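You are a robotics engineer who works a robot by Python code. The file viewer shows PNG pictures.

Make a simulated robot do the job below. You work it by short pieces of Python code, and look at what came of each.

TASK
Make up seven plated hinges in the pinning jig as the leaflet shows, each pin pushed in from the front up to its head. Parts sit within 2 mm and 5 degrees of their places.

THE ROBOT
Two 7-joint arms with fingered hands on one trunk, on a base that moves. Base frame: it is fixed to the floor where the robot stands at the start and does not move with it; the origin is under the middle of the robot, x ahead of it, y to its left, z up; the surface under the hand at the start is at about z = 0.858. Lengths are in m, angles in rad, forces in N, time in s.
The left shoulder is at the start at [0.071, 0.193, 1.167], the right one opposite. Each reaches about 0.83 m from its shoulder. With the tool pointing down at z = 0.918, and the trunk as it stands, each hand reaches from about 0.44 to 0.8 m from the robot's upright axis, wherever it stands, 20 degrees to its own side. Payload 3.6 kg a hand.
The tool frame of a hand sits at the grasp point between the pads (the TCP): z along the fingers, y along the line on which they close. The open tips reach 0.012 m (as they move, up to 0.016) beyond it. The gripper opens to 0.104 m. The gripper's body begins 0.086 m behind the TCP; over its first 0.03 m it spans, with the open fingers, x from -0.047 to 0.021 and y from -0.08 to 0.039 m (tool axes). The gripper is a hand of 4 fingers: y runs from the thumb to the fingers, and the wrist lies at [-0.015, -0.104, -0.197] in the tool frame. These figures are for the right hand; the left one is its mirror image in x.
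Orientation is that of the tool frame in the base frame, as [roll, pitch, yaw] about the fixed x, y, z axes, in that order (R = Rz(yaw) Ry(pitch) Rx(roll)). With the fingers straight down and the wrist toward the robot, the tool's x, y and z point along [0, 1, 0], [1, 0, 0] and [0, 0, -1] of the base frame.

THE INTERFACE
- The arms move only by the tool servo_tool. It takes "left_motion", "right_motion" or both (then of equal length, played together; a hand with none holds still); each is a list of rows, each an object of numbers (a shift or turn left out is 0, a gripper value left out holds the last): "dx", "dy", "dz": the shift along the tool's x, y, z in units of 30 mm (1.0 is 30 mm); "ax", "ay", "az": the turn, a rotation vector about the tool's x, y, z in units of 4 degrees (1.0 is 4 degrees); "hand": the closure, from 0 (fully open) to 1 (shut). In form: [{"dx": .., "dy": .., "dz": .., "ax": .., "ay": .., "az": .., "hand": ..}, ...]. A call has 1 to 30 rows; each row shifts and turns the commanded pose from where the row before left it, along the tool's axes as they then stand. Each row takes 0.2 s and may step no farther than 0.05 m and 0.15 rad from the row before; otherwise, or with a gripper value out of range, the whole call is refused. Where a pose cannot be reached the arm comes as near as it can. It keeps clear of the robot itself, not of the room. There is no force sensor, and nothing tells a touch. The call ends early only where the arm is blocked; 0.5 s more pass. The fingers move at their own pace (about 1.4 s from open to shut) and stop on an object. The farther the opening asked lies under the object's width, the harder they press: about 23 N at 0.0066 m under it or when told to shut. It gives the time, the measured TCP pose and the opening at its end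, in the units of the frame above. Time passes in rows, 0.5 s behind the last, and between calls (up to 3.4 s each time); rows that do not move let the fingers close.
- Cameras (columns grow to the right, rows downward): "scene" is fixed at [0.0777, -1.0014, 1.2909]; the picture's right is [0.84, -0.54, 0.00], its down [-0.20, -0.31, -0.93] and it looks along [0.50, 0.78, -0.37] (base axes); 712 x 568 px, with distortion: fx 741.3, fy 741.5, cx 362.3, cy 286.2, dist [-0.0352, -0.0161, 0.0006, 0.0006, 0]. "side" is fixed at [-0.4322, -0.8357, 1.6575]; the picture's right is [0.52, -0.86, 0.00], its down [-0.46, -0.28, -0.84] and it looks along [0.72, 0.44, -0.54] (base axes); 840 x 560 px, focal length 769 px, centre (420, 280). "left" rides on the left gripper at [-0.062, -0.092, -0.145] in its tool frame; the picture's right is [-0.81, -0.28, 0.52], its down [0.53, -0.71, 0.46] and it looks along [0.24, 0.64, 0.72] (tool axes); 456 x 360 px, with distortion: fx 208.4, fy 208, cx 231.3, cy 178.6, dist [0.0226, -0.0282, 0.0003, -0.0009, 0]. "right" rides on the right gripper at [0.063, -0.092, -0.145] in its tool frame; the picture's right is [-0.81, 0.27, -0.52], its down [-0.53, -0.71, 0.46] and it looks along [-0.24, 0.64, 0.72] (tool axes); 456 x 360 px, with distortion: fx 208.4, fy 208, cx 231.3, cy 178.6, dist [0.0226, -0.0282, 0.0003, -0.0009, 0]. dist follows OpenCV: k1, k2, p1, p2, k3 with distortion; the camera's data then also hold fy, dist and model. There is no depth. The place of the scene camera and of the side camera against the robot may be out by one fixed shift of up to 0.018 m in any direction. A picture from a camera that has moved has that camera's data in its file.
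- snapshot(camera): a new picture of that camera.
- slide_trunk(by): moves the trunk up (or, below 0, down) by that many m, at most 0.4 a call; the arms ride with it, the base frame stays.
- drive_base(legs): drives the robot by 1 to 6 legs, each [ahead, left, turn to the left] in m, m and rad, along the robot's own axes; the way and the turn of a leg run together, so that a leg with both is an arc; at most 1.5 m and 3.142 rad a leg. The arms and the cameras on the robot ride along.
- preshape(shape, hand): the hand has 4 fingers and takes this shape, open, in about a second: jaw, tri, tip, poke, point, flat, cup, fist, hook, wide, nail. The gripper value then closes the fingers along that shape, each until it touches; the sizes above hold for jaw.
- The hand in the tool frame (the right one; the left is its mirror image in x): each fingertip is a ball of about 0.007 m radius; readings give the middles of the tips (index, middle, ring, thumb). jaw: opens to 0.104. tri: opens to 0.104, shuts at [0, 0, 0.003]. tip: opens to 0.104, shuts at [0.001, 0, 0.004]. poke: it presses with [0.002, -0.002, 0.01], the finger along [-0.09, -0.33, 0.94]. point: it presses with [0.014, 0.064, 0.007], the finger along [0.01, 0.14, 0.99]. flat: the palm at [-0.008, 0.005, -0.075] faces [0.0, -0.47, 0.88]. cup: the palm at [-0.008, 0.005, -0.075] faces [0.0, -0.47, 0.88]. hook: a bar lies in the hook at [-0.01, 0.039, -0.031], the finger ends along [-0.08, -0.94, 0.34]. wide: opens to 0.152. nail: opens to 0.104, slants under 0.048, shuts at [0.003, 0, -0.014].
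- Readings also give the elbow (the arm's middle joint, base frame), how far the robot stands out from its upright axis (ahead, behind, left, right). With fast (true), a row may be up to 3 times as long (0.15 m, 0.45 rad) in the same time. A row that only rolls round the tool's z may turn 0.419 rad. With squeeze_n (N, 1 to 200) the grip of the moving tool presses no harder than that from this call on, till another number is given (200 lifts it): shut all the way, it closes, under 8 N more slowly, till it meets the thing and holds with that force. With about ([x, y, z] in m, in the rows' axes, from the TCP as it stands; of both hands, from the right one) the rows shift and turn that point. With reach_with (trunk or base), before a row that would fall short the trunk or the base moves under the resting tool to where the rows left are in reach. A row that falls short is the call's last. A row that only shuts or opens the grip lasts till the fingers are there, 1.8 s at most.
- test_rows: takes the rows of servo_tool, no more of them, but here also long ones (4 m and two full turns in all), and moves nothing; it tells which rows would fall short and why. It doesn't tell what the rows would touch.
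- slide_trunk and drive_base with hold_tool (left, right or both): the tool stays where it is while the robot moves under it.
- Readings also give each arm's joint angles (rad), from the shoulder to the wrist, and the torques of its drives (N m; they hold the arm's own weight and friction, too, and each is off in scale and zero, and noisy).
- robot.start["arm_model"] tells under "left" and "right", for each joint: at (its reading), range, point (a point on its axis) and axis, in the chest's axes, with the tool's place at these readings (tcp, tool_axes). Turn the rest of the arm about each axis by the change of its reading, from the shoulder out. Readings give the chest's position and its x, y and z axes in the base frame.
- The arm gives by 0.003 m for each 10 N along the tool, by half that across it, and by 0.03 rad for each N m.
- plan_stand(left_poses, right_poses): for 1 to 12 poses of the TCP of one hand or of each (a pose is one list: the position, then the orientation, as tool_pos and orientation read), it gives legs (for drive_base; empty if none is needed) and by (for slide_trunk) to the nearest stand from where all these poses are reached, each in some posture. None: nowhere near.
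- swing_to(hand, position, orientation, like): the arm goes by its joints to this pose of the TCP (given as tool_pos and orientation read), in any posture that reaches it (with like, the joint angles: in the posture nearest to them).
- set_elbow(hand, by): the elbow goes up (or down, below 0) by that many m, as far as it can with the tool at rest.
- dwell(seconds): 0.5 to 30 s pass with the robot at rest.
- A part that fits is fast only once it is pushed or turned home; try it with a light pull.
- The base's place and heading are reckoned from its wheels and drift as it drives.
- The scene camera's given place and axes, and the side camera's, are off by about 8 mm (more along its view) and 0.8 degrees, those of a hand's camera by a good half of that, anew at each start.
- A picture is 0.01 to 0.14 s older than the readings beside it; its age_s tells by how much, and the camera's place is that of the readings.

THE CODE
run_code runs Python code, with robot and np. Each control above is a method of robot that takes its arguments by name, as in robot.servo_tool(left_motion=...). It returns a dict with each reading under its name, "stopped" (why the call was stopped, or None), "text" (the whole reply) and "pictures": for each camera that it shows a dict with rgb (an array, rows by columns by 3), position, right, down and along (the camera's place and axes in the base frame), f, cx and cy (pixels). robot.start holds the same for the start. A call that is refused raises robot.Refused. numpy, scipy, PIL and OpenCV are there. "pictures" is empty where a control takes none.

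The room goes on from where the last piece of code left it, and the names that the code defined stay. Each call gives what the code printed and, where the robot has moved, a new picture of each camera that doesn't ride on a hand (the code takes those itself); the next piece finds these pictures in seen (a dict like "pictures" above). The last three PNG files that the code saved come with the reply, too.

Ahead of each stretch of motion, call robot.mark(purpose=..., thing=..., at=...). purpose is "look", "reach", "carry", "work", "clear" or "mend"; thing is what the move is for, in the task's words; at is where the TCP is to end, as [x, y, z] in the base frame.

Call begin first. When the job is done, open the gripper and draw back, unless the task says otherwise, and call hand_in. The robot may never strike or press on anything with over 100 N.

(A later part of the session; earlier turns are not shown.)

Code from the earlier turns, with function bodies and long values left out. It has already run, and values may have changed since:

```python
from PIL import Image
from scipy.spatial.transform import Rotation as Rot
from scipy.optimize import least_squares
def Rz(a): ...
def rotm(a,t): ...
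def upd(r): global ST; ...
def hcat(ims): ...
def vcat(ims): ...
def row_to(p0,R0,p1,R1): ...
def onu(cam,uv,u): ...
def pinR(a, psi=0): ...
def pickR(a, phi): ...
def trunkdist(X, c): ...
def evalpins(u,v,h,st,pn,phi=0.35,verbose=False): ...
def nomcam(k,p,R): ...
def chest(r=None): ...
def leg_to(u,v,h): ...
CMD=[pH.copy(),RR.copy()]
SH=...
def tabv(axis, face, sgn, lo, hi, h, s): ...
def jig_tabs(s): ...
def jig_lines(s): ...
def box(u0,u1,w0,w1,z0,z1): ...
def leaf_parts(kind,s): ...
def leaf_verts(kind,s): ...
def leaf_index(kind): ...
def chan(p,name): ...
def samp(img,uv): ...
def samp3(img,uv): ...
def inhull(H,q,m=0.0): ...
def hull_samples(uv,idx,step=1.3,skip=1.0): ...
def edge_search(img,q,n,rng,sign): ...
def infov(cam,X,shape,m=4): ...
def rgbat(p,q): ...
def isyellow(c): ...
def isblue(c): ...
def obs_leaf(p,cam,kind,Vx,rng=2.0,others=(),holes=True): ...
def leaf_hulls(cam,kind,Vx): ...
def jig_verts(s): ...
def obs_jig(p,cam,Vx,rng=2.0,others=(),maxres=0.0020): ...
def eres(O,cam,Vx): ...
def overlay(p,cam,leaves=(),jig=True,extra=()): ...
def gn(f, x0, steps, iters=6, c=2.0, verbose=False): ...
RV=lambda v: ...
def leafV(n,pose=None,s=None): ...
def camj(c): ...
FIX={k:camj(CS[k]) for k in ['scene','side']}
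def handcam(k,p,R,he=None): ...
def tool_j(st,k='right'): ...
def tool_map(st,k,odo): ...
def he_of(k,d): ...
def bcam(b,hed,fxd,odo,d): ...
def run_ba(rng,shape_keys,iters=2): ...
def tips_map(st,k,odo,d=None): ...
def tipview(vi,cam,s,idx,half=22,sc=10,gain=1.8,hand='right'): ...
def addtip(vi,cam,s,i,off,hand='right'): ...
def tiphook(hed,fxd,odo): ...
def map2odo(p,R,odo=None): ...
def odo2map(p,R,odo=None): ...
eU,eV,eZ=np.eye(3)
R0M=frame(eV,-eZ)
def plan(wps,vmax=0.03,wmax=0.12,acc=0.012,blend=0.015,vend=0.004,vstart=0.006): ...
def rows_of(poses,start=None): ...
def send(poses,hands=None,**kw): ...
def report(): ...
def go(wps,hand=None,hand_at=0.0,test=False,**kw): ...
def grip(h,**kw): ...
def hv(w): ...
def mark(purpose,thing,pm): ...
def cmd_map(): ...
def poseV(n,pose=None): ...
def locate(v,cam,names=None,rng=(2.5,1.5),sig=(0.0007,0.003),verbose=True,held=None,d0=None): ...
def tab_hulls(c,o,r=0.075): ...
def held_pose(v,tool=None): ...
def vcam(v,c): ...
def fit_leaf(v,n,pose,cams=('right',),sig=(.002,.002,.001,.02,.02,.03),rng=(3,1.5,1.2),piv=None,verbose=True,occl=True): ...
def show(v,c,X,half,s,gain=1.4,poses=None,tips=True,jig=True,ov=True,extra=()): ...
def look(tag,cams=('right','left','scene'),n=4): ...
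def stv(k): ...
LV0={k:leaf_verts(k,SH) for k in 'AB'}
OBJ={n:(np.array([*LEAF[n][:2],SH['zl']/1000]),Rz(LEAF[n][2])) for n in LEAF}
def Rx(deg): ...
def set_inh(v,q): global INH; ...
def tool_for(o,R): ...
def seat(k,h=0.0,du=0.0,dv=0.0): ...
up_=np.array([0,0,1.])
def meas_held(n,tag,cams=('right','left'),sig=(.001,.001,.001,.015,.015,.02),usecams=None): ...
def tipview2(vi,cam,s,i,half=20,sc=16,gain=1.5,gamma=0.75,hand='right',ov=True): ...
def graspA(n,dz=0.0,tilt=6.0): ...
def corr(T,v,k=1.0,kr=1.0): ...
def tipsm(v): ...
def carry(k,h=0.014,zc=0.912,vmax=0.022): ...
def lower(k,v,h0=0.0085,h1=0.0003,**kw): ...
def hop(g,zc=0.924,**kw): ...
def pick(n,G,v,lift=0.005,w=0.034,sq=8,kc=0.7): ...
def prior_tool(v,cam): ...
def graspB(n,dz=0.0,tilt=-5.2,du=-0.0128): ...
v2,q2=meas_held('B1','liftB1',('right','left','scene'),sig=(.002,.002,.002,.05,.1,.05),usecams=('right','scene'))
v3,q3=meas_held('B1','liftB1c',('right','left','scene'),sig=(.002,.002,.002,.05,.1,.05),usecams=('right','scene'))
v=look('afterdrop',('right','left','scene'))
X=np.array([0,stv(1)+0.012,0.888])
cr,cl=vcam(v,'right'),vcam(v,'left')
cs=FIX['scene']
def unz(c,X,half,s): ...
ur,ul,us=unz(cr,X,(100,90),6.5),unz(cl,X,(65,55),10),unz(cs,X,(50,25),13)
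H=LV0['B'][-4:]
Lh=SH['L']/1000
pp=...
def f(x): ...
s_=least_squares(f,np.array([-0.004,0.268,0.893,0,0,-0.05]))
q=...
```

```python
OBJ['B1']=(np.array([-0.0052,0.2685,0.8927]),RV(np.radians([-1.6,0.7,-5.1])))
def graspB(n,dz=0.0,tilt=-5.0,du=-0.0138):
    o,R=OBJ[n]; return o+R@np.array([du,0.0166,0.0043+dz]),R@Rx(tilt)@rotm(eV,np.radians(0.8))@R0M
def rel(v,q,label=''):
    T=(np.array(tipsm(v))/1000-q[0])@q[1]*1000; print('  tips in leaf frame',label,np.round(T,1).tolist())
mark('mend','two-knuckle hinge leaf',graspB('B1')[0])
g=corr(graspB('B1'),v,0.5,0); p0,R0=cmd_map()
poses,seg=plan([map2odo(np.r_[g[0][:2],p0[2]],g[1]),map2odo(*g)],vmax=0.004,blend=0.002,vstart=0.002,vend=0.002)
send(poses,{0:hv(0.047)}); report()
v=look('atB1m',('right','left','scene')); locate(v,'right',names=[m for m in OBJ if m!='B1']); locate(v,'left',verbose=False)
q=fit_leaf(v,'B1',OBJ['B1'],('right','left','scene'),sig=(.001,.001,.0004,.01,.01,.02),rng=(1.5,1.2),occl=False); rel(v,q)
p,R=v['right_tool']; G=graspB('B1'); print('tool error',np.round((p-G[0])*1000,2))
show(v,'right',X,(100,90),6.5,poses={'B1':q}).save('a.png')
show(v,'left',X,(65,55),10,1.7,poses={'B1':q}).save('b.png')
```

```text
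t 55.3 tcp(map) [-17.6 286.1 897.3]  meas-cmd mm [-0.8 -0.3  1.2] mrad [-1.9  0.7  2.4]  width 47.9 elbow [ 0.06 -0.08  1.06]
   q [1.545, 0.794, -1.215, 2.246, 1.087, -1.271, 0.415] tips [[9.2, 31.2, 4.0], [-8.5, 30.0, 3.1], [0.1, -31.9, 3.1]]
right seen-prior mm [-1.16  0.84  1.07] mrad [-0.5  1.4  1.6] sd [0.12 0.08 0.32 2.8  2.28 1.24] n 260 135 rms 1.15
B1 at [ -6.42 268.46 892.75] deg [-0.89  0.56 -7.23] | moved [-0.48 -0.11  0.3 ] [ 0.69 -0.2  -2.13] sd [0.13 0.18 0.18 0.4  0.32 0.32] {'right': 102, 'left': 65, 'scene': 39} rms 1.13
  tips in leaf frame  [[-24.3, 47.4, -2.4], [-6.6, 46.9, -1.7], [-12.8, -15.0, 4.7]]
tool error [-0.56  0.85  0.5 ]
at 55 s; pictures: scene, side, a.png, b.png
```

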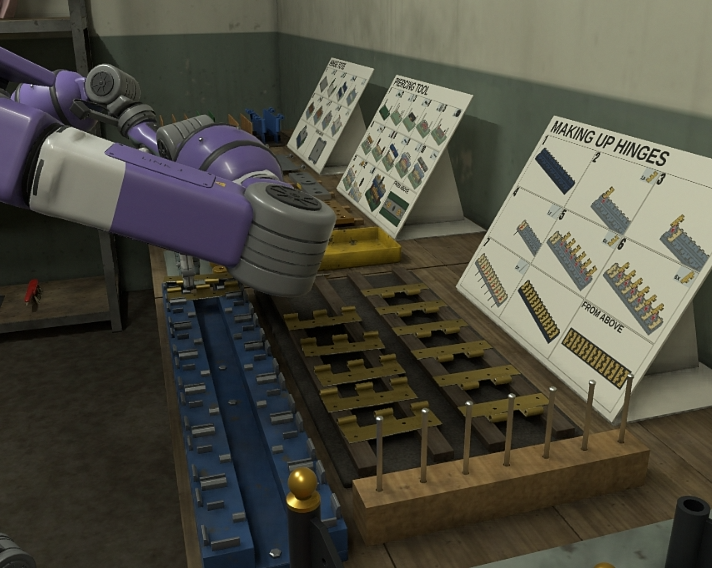

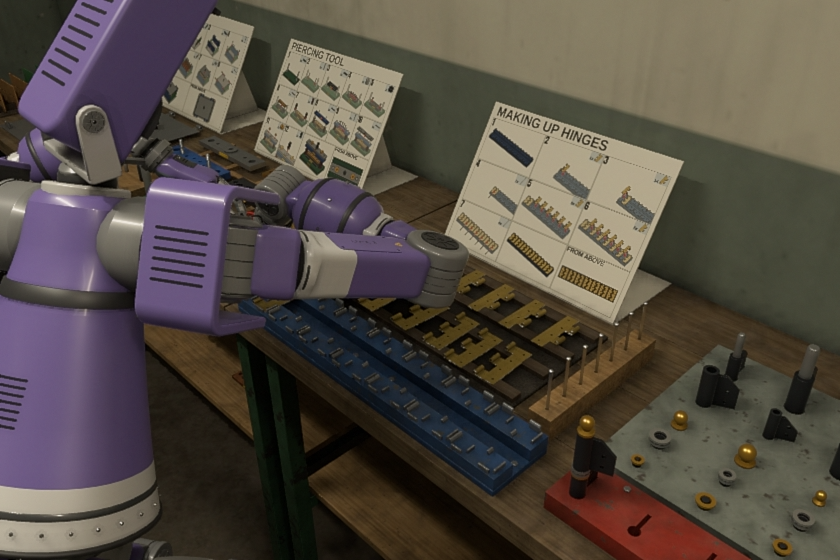

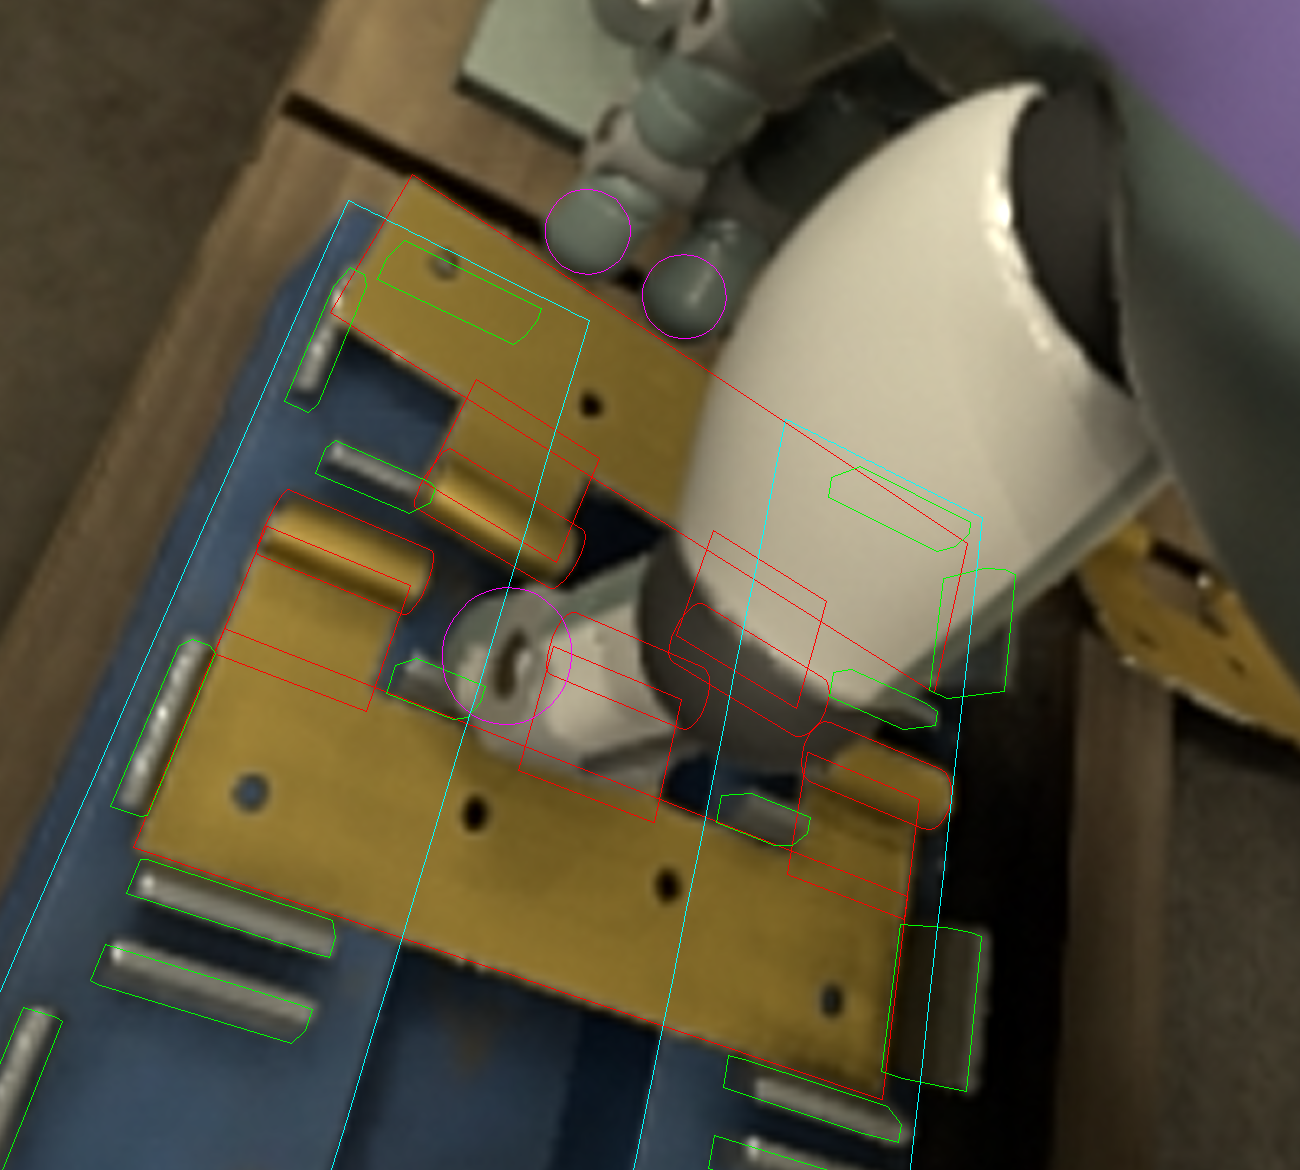

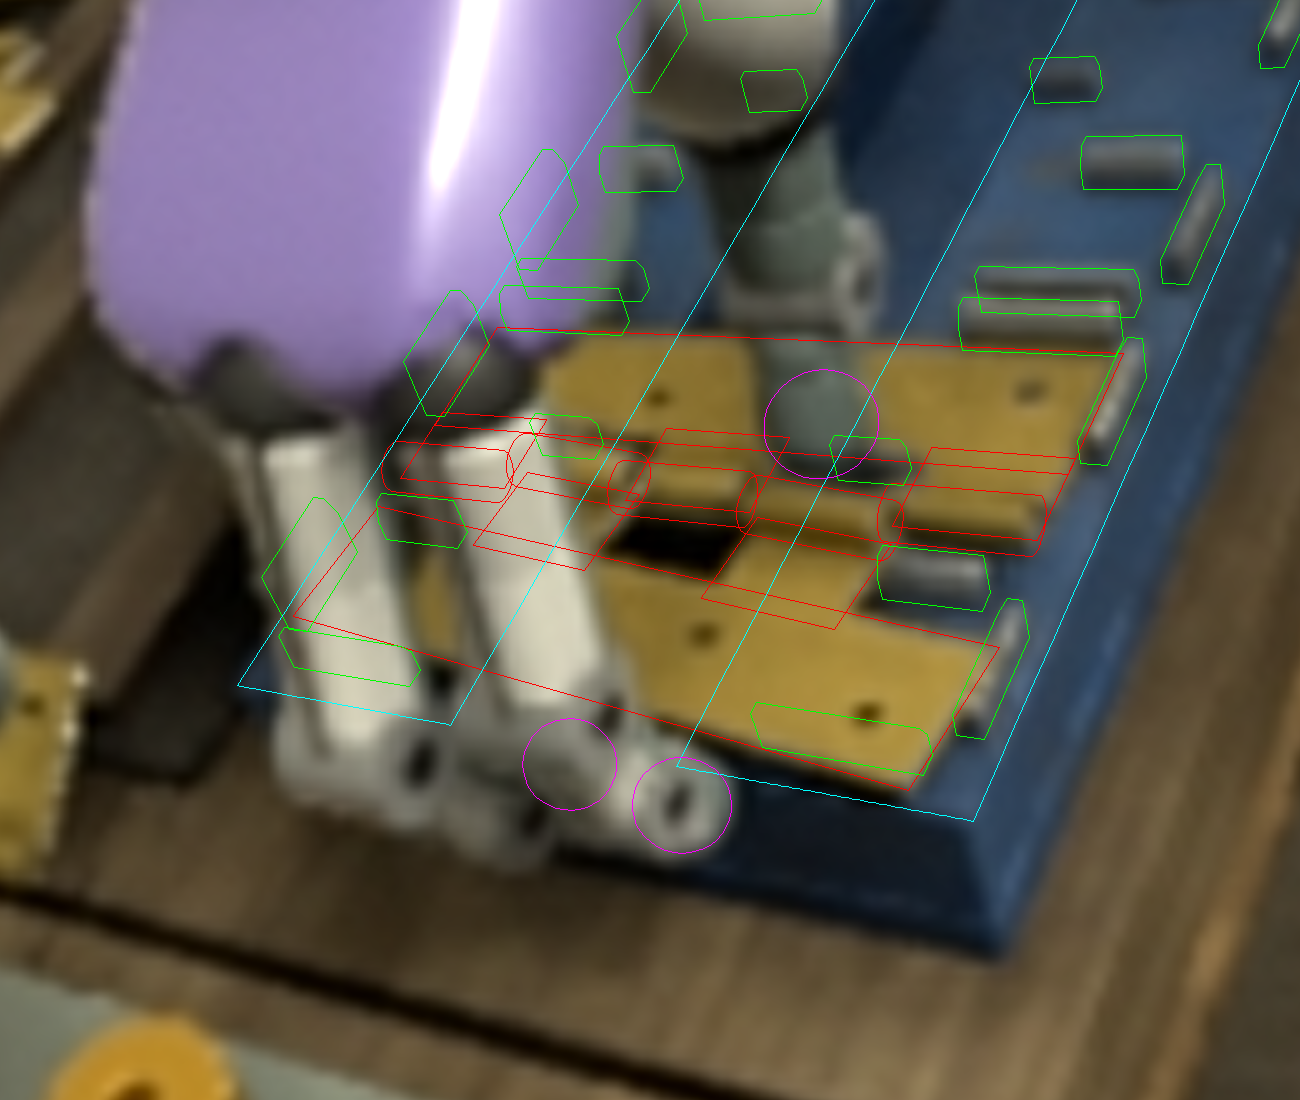

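```python
OBJ['B1']=q
def graspB(n,dz=0.0,tilt=-5.0,du=-0.0138):
    o,R=OBJ[n]; return o+R@np.array([du,0.0166,0.0043+dz]),R@Rx(tilt)@rotm(eV,np.radians(0.8))@R0M
g=corr(graspB('B1'),v,1.0,1.0); g=(g[0]+[0.0005,0,0],g[1])
poses=[map2odo(*g)]; rows=rows_of(poses)+[{'hand':hv(0.034)}]; print(rows)
upd(robot.servo_tool(right_motion=rows,squeeze_n=14)); CMD[0],CMD[1]=poses[0]; report()
def obs_held(n,tag,q0=None,cams=('right','left','scene'),sig=(.0015,.0015,.0015,.03,.03,.03),rng=(2.5,1.5,1.2)):
    v=look(tag,cams)
    locate(v,'right',held=n)
    if 'left' in cams: locate(v,'left',held=n,verbose=False)
    q=fit_leaf(v,n,q0 or held_pose(v),cams,sig=sig,rng=rng,occl=False); rel(v,q); set_inh(v,q)
    print('  in hand',np.round(INH[0]*1000,2),np.round(np.degrees(Rot.from_matrix(INH[1]@R0M).as_rotvec()),2))
    return v,q
qq=OBJ.pop('B1'); set_inh(v,qq)
v,q=obs_held('B1','gripB1m',qq)
p0,R0=cmd_map(); T=corr(tool_for(*seat(1,0.0105)),v)
mark('carry','two-knuckle hinge leaf',tool_for(*seat(1,0.006))[0])
go([(p0+up_*0.0035,R0),T],vmax=0.006,wmax=0.05,blend=0.001,vstart=0.004,vend=0.003)
v,q=obs_held('B1','hovB1m')
show(v,'right',X,(100,90),6.5,poses={'B1':q}).save('a.png')
show(v,'left',X,(65,55),10,1.7,poses={'B1':q}).save('b.png')
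show(v,'scene',X,(50,25),13,2.0,poses={'B1':q}).save('c.png')
```

```text
[{'dx': -0.018506059007620625, 'dy': -0.013755258265087625, 'dz': 0.010269747509009787, 'ax': -0.19940034206821194, 'ay': 0.01062026118444089, 'az': 0.5532898848646076}, {'hand': 0.673076923076923}]
t 56.8 tcp(map) [-16.7 285.2 896.7]  meas-cmd mm [-0.4 -0.7  0.9] mrad [-5.8  1.7 -2. ]  width 41.0 elbow [ 0.06 -0.08  1.06]
   q [1.534, 0.801, -1.211, 2.264, 1.051, -1.276, 0.464] tips [[9.5, 23.6, 4.0], [-9.0, 25.5, 3.9], [-1.2, -31.2, 2.9]]
right seen-prior mm [-0.86  0.03  1.26] mrad [-1.8  2.6 -0.9] sd [0.11 0.08 0.33 2.75 1.45 0.74] n 241 166 rms 1.14
B1 at [ -4.83 265.17 894.02] deg [-2.71  1.09 -3.71] | moved [ 0.36 -3.19  0.63] [-1.77  0.67  3.52] sd [0.13 0.19 0.25 0.57 0.47 0.36] {'right': 86, 'left': 63, 'scene': 32} rms 1.03
  tips in leaf frame  [[-21.8, 43.6, -1.4], [-3.2, 44.3, -1.7], [-14.5, -11.6, 2.6]]
  in hand [-15.01 -18.58   4.69] [-3.18 -0.64 -3.69]
t 58.0 tcp(map) [-12.7 282.7 900.8]  meas-cmd mm [0.2 1.3 2.7] mrad [ 0.1 -0.5  3.3]  width 37.4 elbow [ 0.05 -0.09  1.06]
   q [1.517, 0.853, -1.194, 2.279, 1.072, -1.197, 0.367] tips [[9.1, 22.8, 3.3], [-8.6, 22.1, 2.9], [1.1, -25.0, 1.7]]
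right seen-prior mm [-0.68  1.57  2.51] mrad [-1.4  0.8  1.3] sd [0.12 0.08 0.28 2.8  2.58 1.37] n 302 129 rms 1.24
B1 at [ -2.37 264.81 896.43] deg [-3.1   0.37 -4.54] | moved [-0.98  1.44 -1.59] [-3.12  0.47 -4.67] sd [0.15 0.27 0.36 0.97 0.64 0.45] {'right': 60, 'left': 45, 'scene': 11} rms 1.29
  tips in leaf frame  [[-22.1, 39.6, 1.8], [-4.4, 39.2, 2.2], [-13.3, -8.1, 3.5]]
  in hand [-12.31 -17.18   5.13] [-0.07 -0.14  0.98]
at 58 s; pictures: scene, side, a.png, b.png, c.png
```

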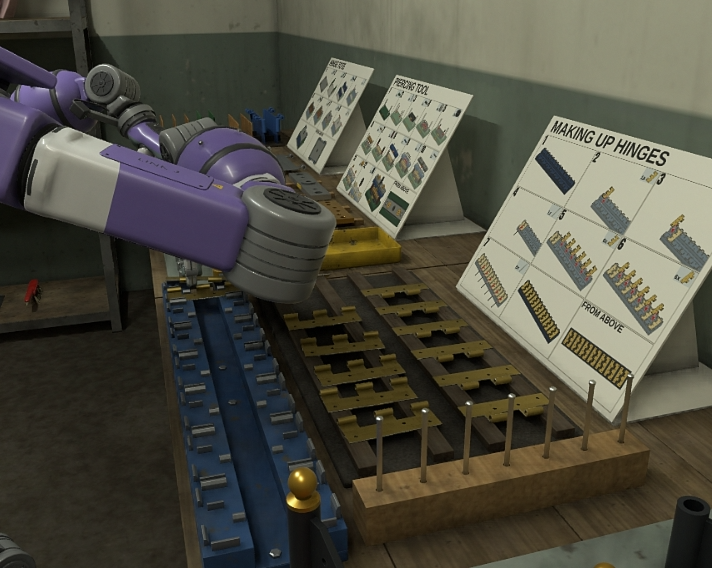

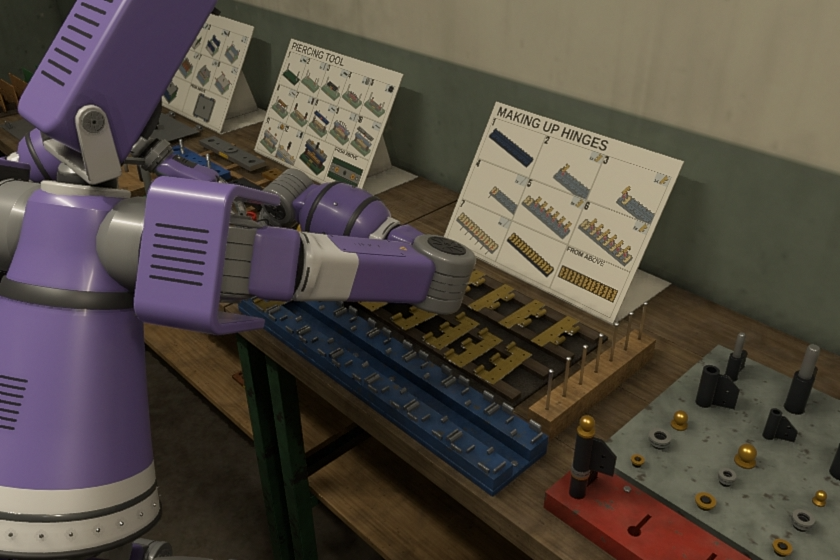

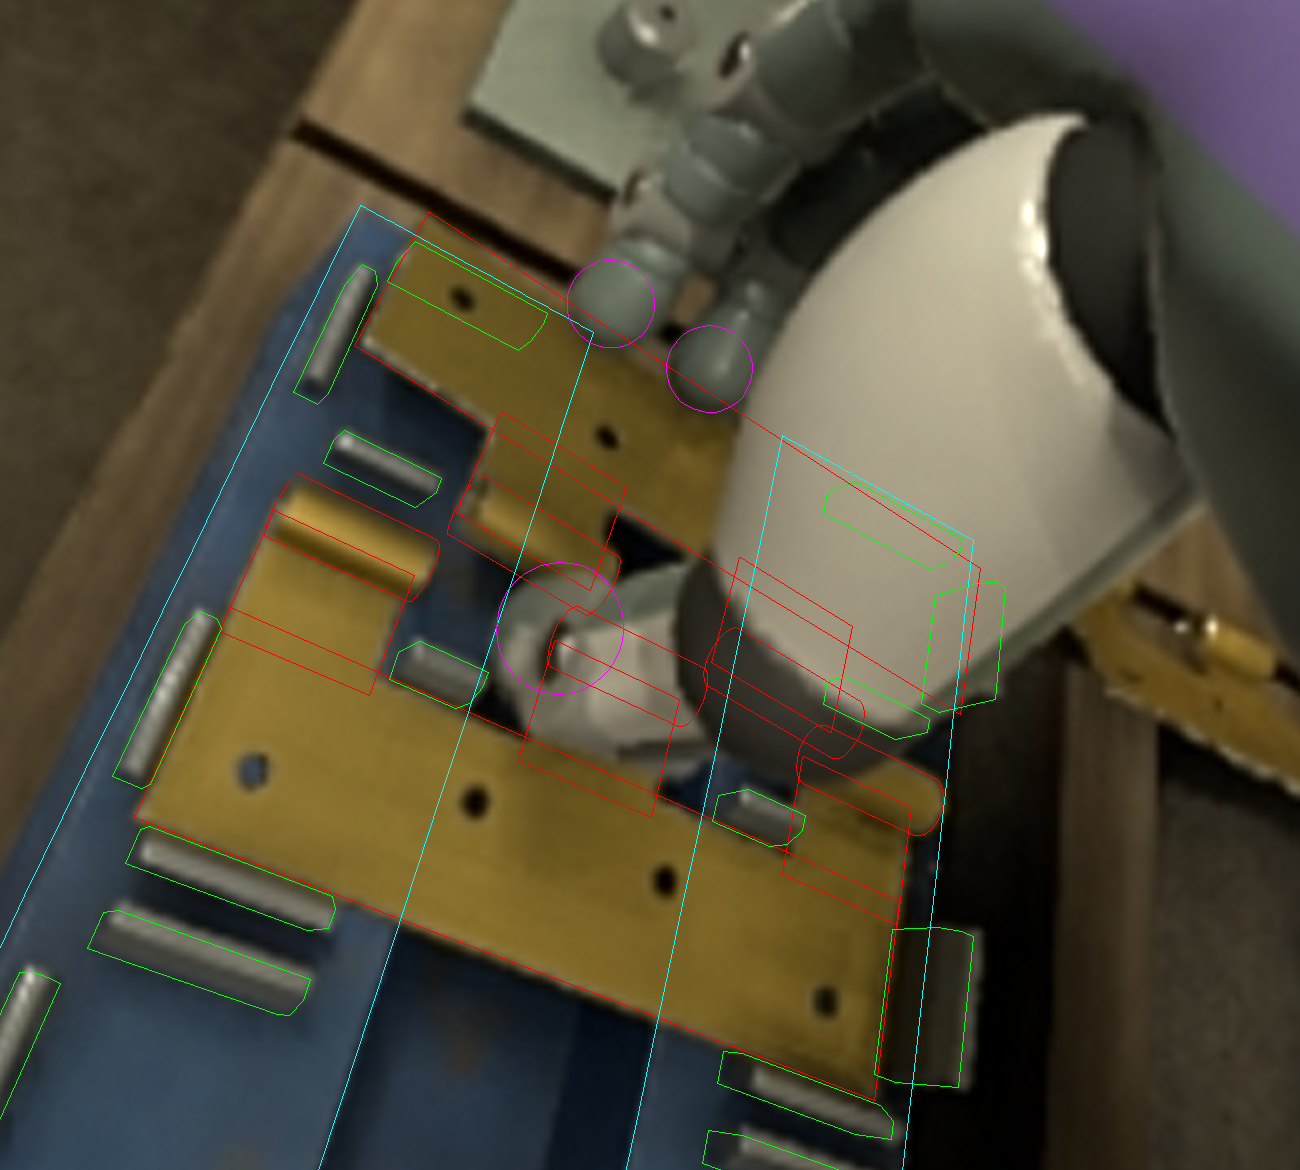

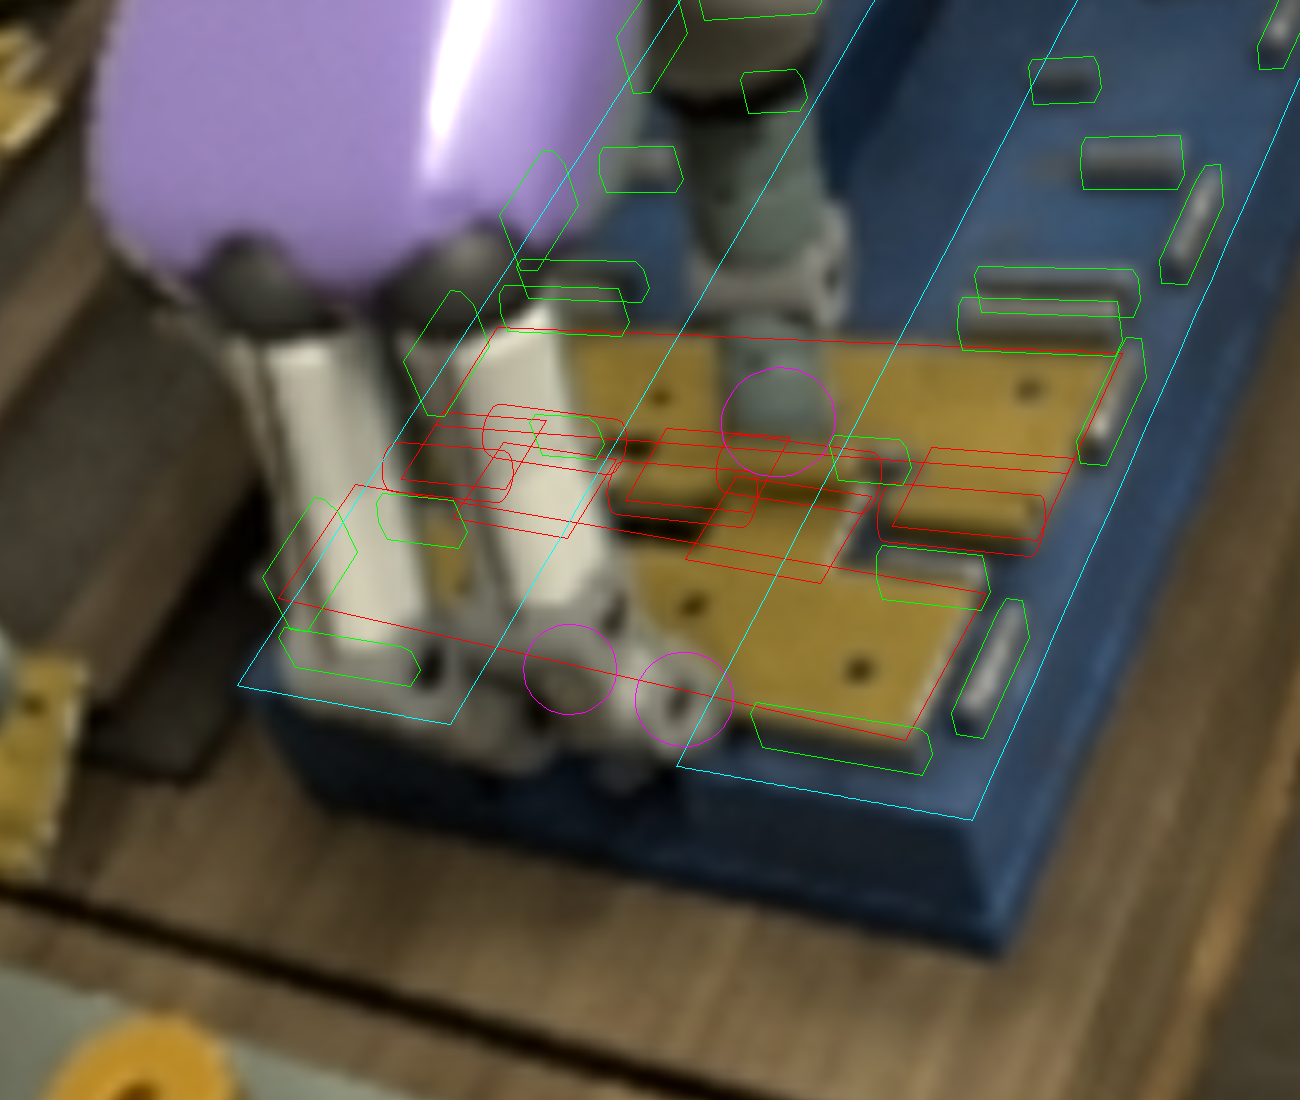

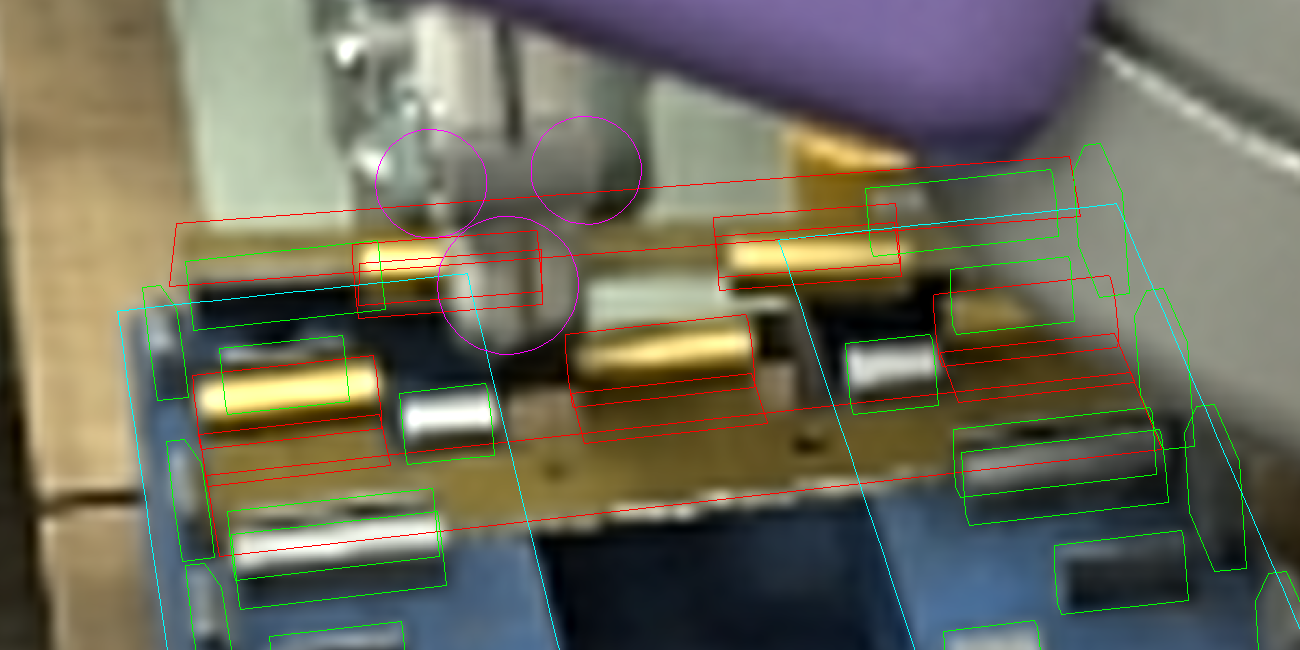

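```python
mark('mend','two-knuckle hinge leaf',[0,stv(1)+0.027,0.905])
grip(hv(0.047))
p0,R0=cmd_map()
go([(p0+up_*0.012,R0),(np.array([-0.002,stv(1)+0.028,0.915]),Rx(-10)@R0M)],vmax=0.012,blend=0.004)
r=upd(robot.preshape(shape='nail',hand='right'))
grip(hv(0.036))
v=look('nailB1',('right','left','scene')); locate(v,'right'); locate(v,'left')
X=np.array([0,stv(1)+0.02,0.90])
show(v,'right',X,(100,90),6.5,ov=False).save('a.png')
show(v,'left',X,(65,55),10,1.7,ov=False).save('b.png')
show(v,'scene',X,(50,35),13,2.0,ov=False).save('c.png')
print(tipsm(v))
```

```text
t 59.5 tcp(map) [-11.6 281.4 896.4]  meas-cmd mm [ 1.2  0.  -1.7] mrad [-2.9 -0.3  2.3]  width 46.4 elbow [ 0.05 -0.09  1.06]
   q [1.513, 0.853, -1.197, 2.278, 1.066, -1.194, 0.365] tips [[8.9, 30.0, 3.8], [-9.5, 29.9, 4.3], [0.0, -31.5, 3.1]]
t 60.7 tcp(map) [ -1.  289.6 914.9]  meas-cmd mm [ 1.  -0.1 -0.1] mrad [-0.1 -2.7 -0.4]  width 46.9 elbow [ 0.07 -0.06  1.07]
   q [1.625, 0.752, -1.206, 2.168, 1.203, -1.337, 0.281] tips [[8.9, 30.0, 3.8], [-9.5, 29.9, 4.3], [0.0, -31.5, 3.1]]
t 63.7 tcp(map) [ -1.2 289.7 914.9]  meas-cmd mm [ 0.8  0.  -0.1] mrad [-0.1 -2.7 -0.4]  width 36.5 elbow [ 0.07 -0.06  1.07]
   q [1.625, 0.752, -1.206, 2.168, 1.201, -1.337, 0.283] tips [[2.0, 25.3, -13.9], [-8.1, -4.1, -46.7], [0.6, -26.1, -14.9]]
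right seen-prior mm [-0.2   1.06  0.26] mrad [0.1 1.1 1.2] sd [0.14 0.11 0.3  2.79 2.69 1.36] n 340 152 rms 1.26
left seen-prior mm [-1.18 -0.5   0.08] mrad [-1.8  1.7 -2.2] sd [0.41 0.46 0.55 1.87 2.66 1.54] n 275 44 rms 0.76
[[-4.2, 318.1, 924.6], [5.9, 294.8, 962.0], [-2.8, 267.6, 934.5]]
at 64 s; pictures: scene, side, a.png, b.png, c.png
```

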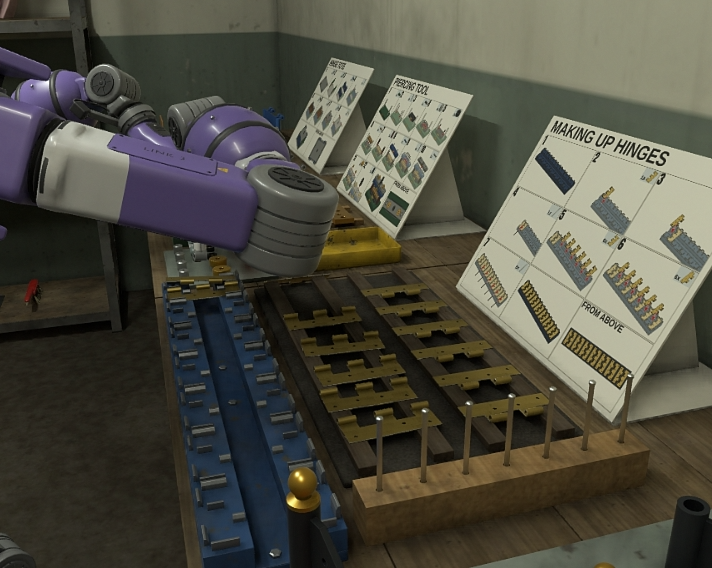

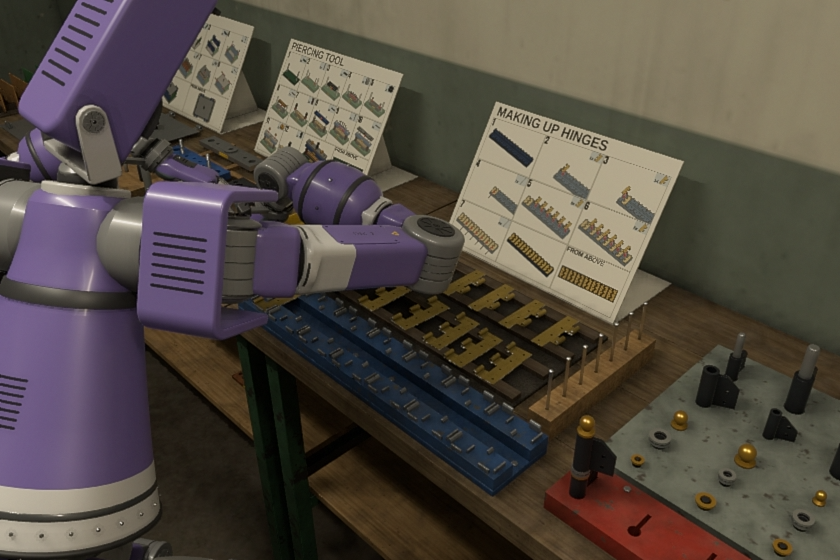

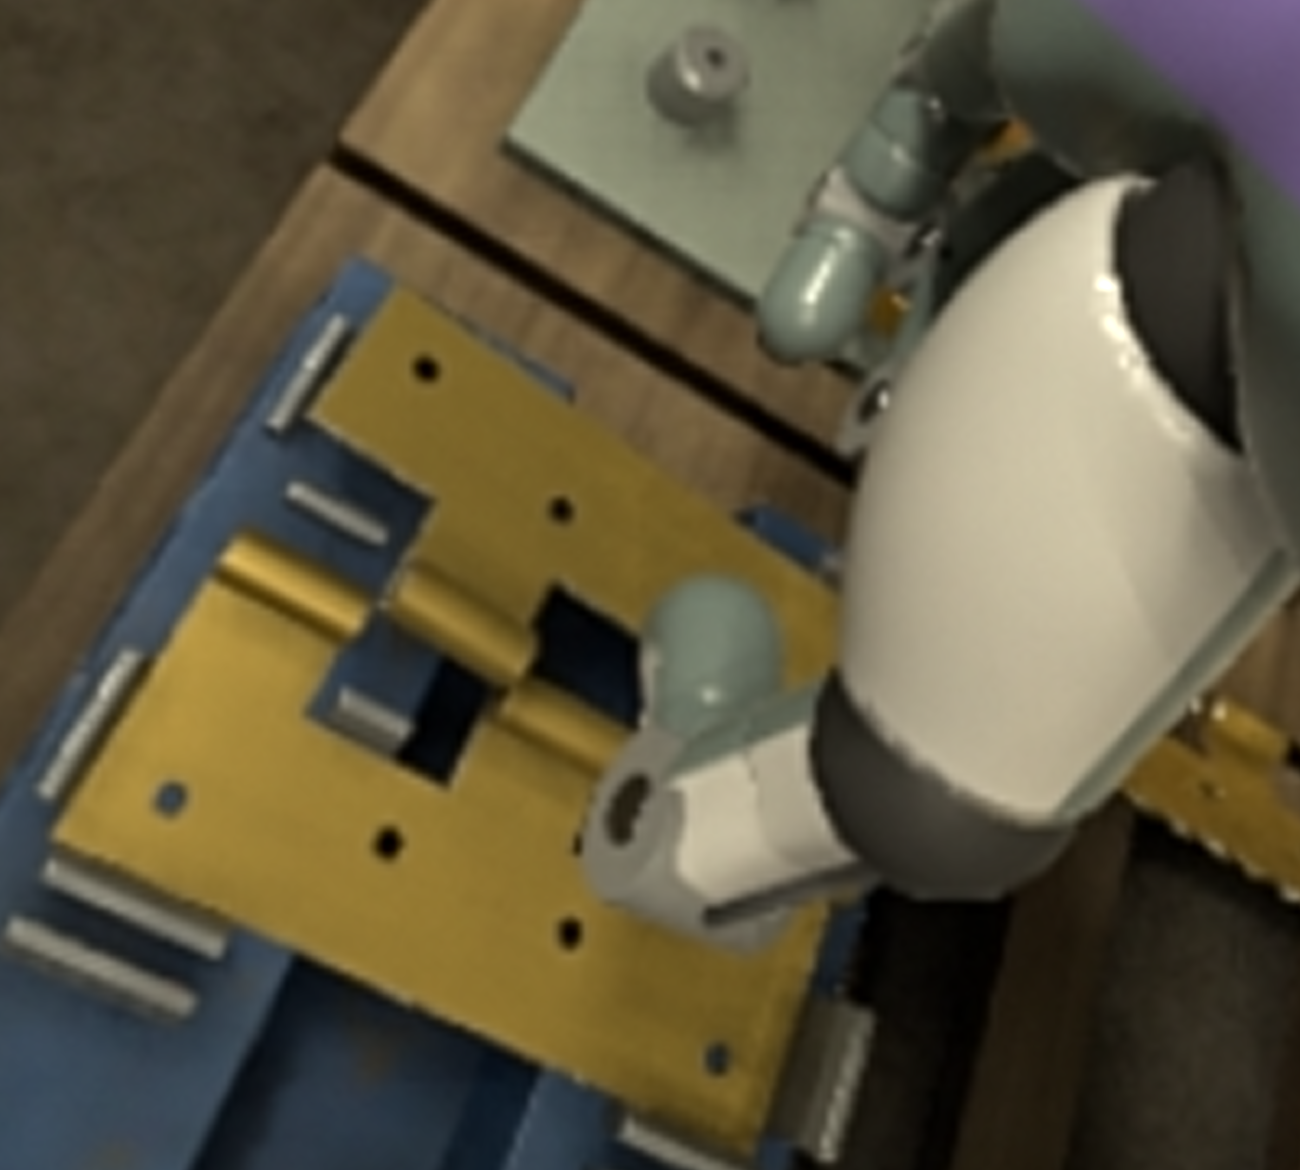

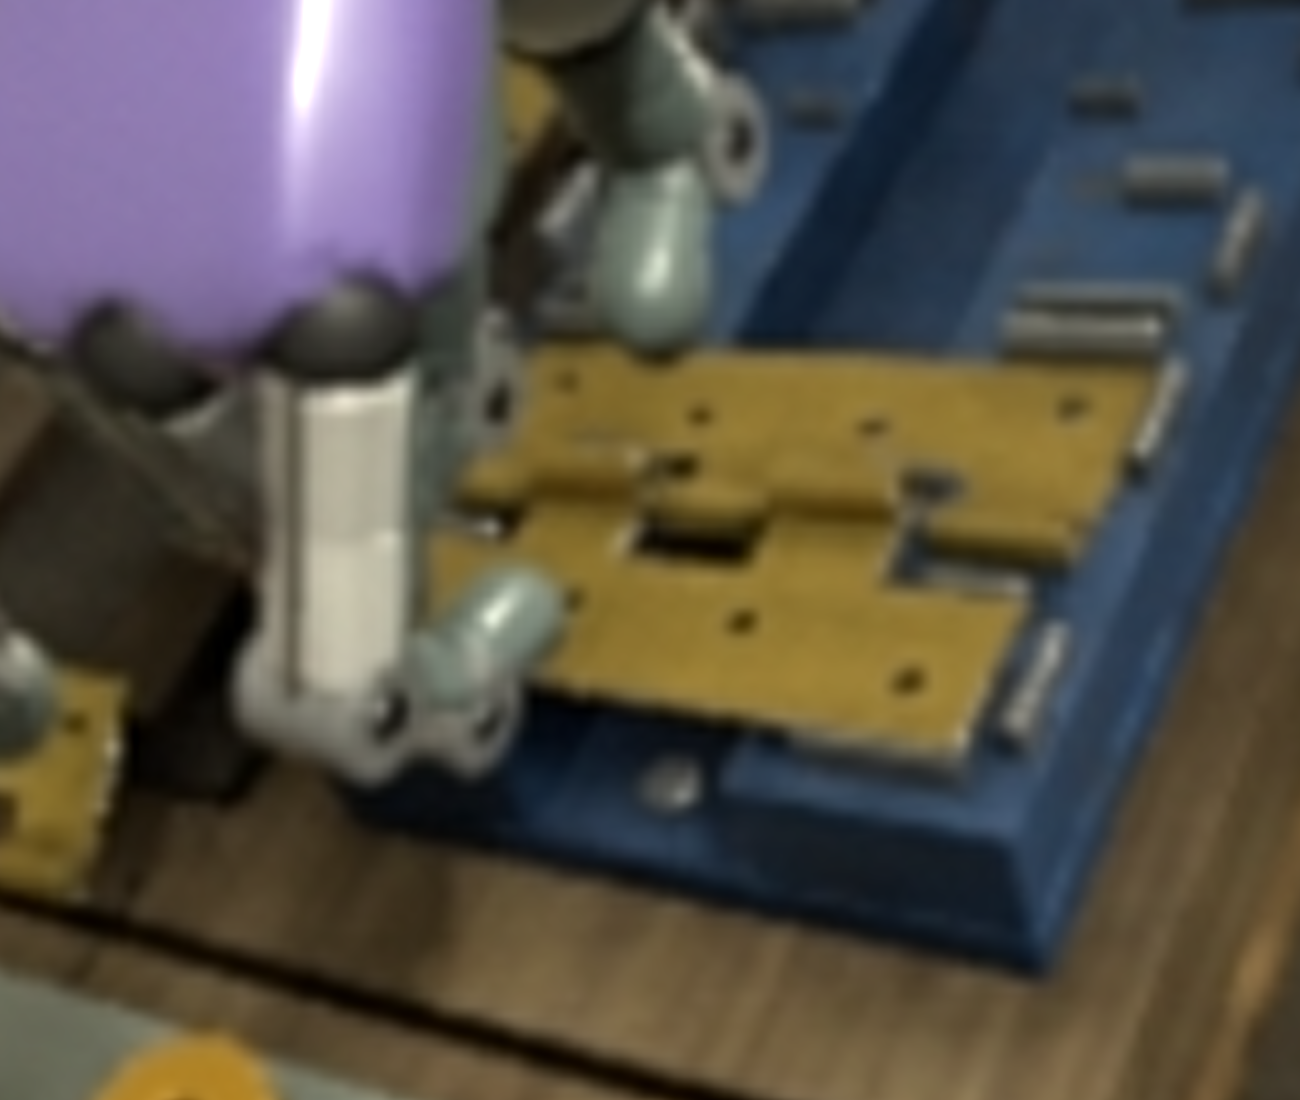

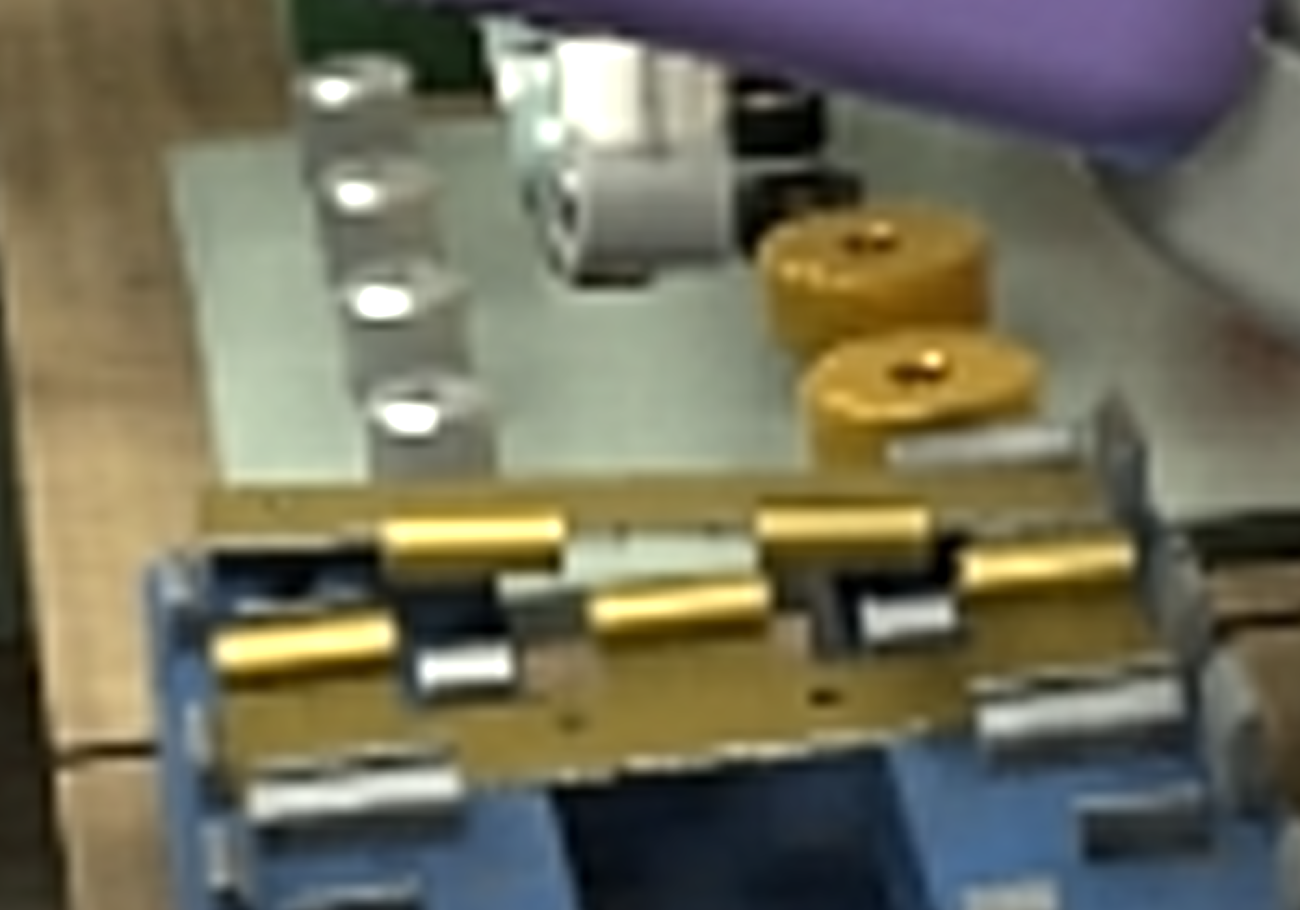

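```python
v=look('ctx2',('right','left','scene','side'),n=6)
locate(v,'right'); locate(v,'left')
q1=fit_leaf(v,'B1',(np.array([-0.002,stv(1)+0.003,0.892]),Rz(np.radians(-4))),('right','left','scene'),sig=(.003,.003,.003,.1,.05,.05),rng=(4,2.5,1.5,1.2),occl=False)
print(tipsm(v)); rel(v,q1)
X=np.array([0,stv(1)+0.015,0.892])
a_=show(v,'right',X,(80,60),6,poses={'B1':q1}); b_=show(v,'left',X,(80,60),6,poses={'B1':q1})
vcat([a_,b_]).save('a.png')
vcat([show(v,'right',X,(80,60),6,ov=False),show(v,'left',X,(80,60),6,ov=False)]).save('b.png')
hcat([Image.fromarray(v['scene']['rgb']),Image.fromarray(v['side']['rgb'])]).save('c.png')
```

```text
right seen-prior mm [-0.21  1.05  0.26] mrad [0.1 1.1 1.4] sd [0.14 0.11 0.29 2.79 2.69 1.35] n 353 152 rms 1.27
left seen-prior mm [-1.23 -0.53  0.11] mrad [-1.8  1.6 -2. ] sd [0.41 0.45 0.55 1.87 2.67 1.54] n 274 44 rms 0.78
B1 at [ -1.35 264.33 894.82] deg [-6.56  3.34 -2.78] | moved [ 0.15 -0.48  0.51] [-6.44  3.57  1.22] sd [0.13 0.12 0.19 0.5  0.36 0.24] {'right': 113, 'left': 76, 'scene': 48} rms 1.08
[[-4.2, 318.1, 924.6], [5.9, 294.8, 962.0], [-2.8, 267.6, 934.5]]
  tips in leaf frame  [[-7.3, 49.8, 35.4], [1.9, 22.8, 70.5], [-3.8, -1.4, 39.6]]
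at 64 s; pictures: a.png, b.png, c.png
```

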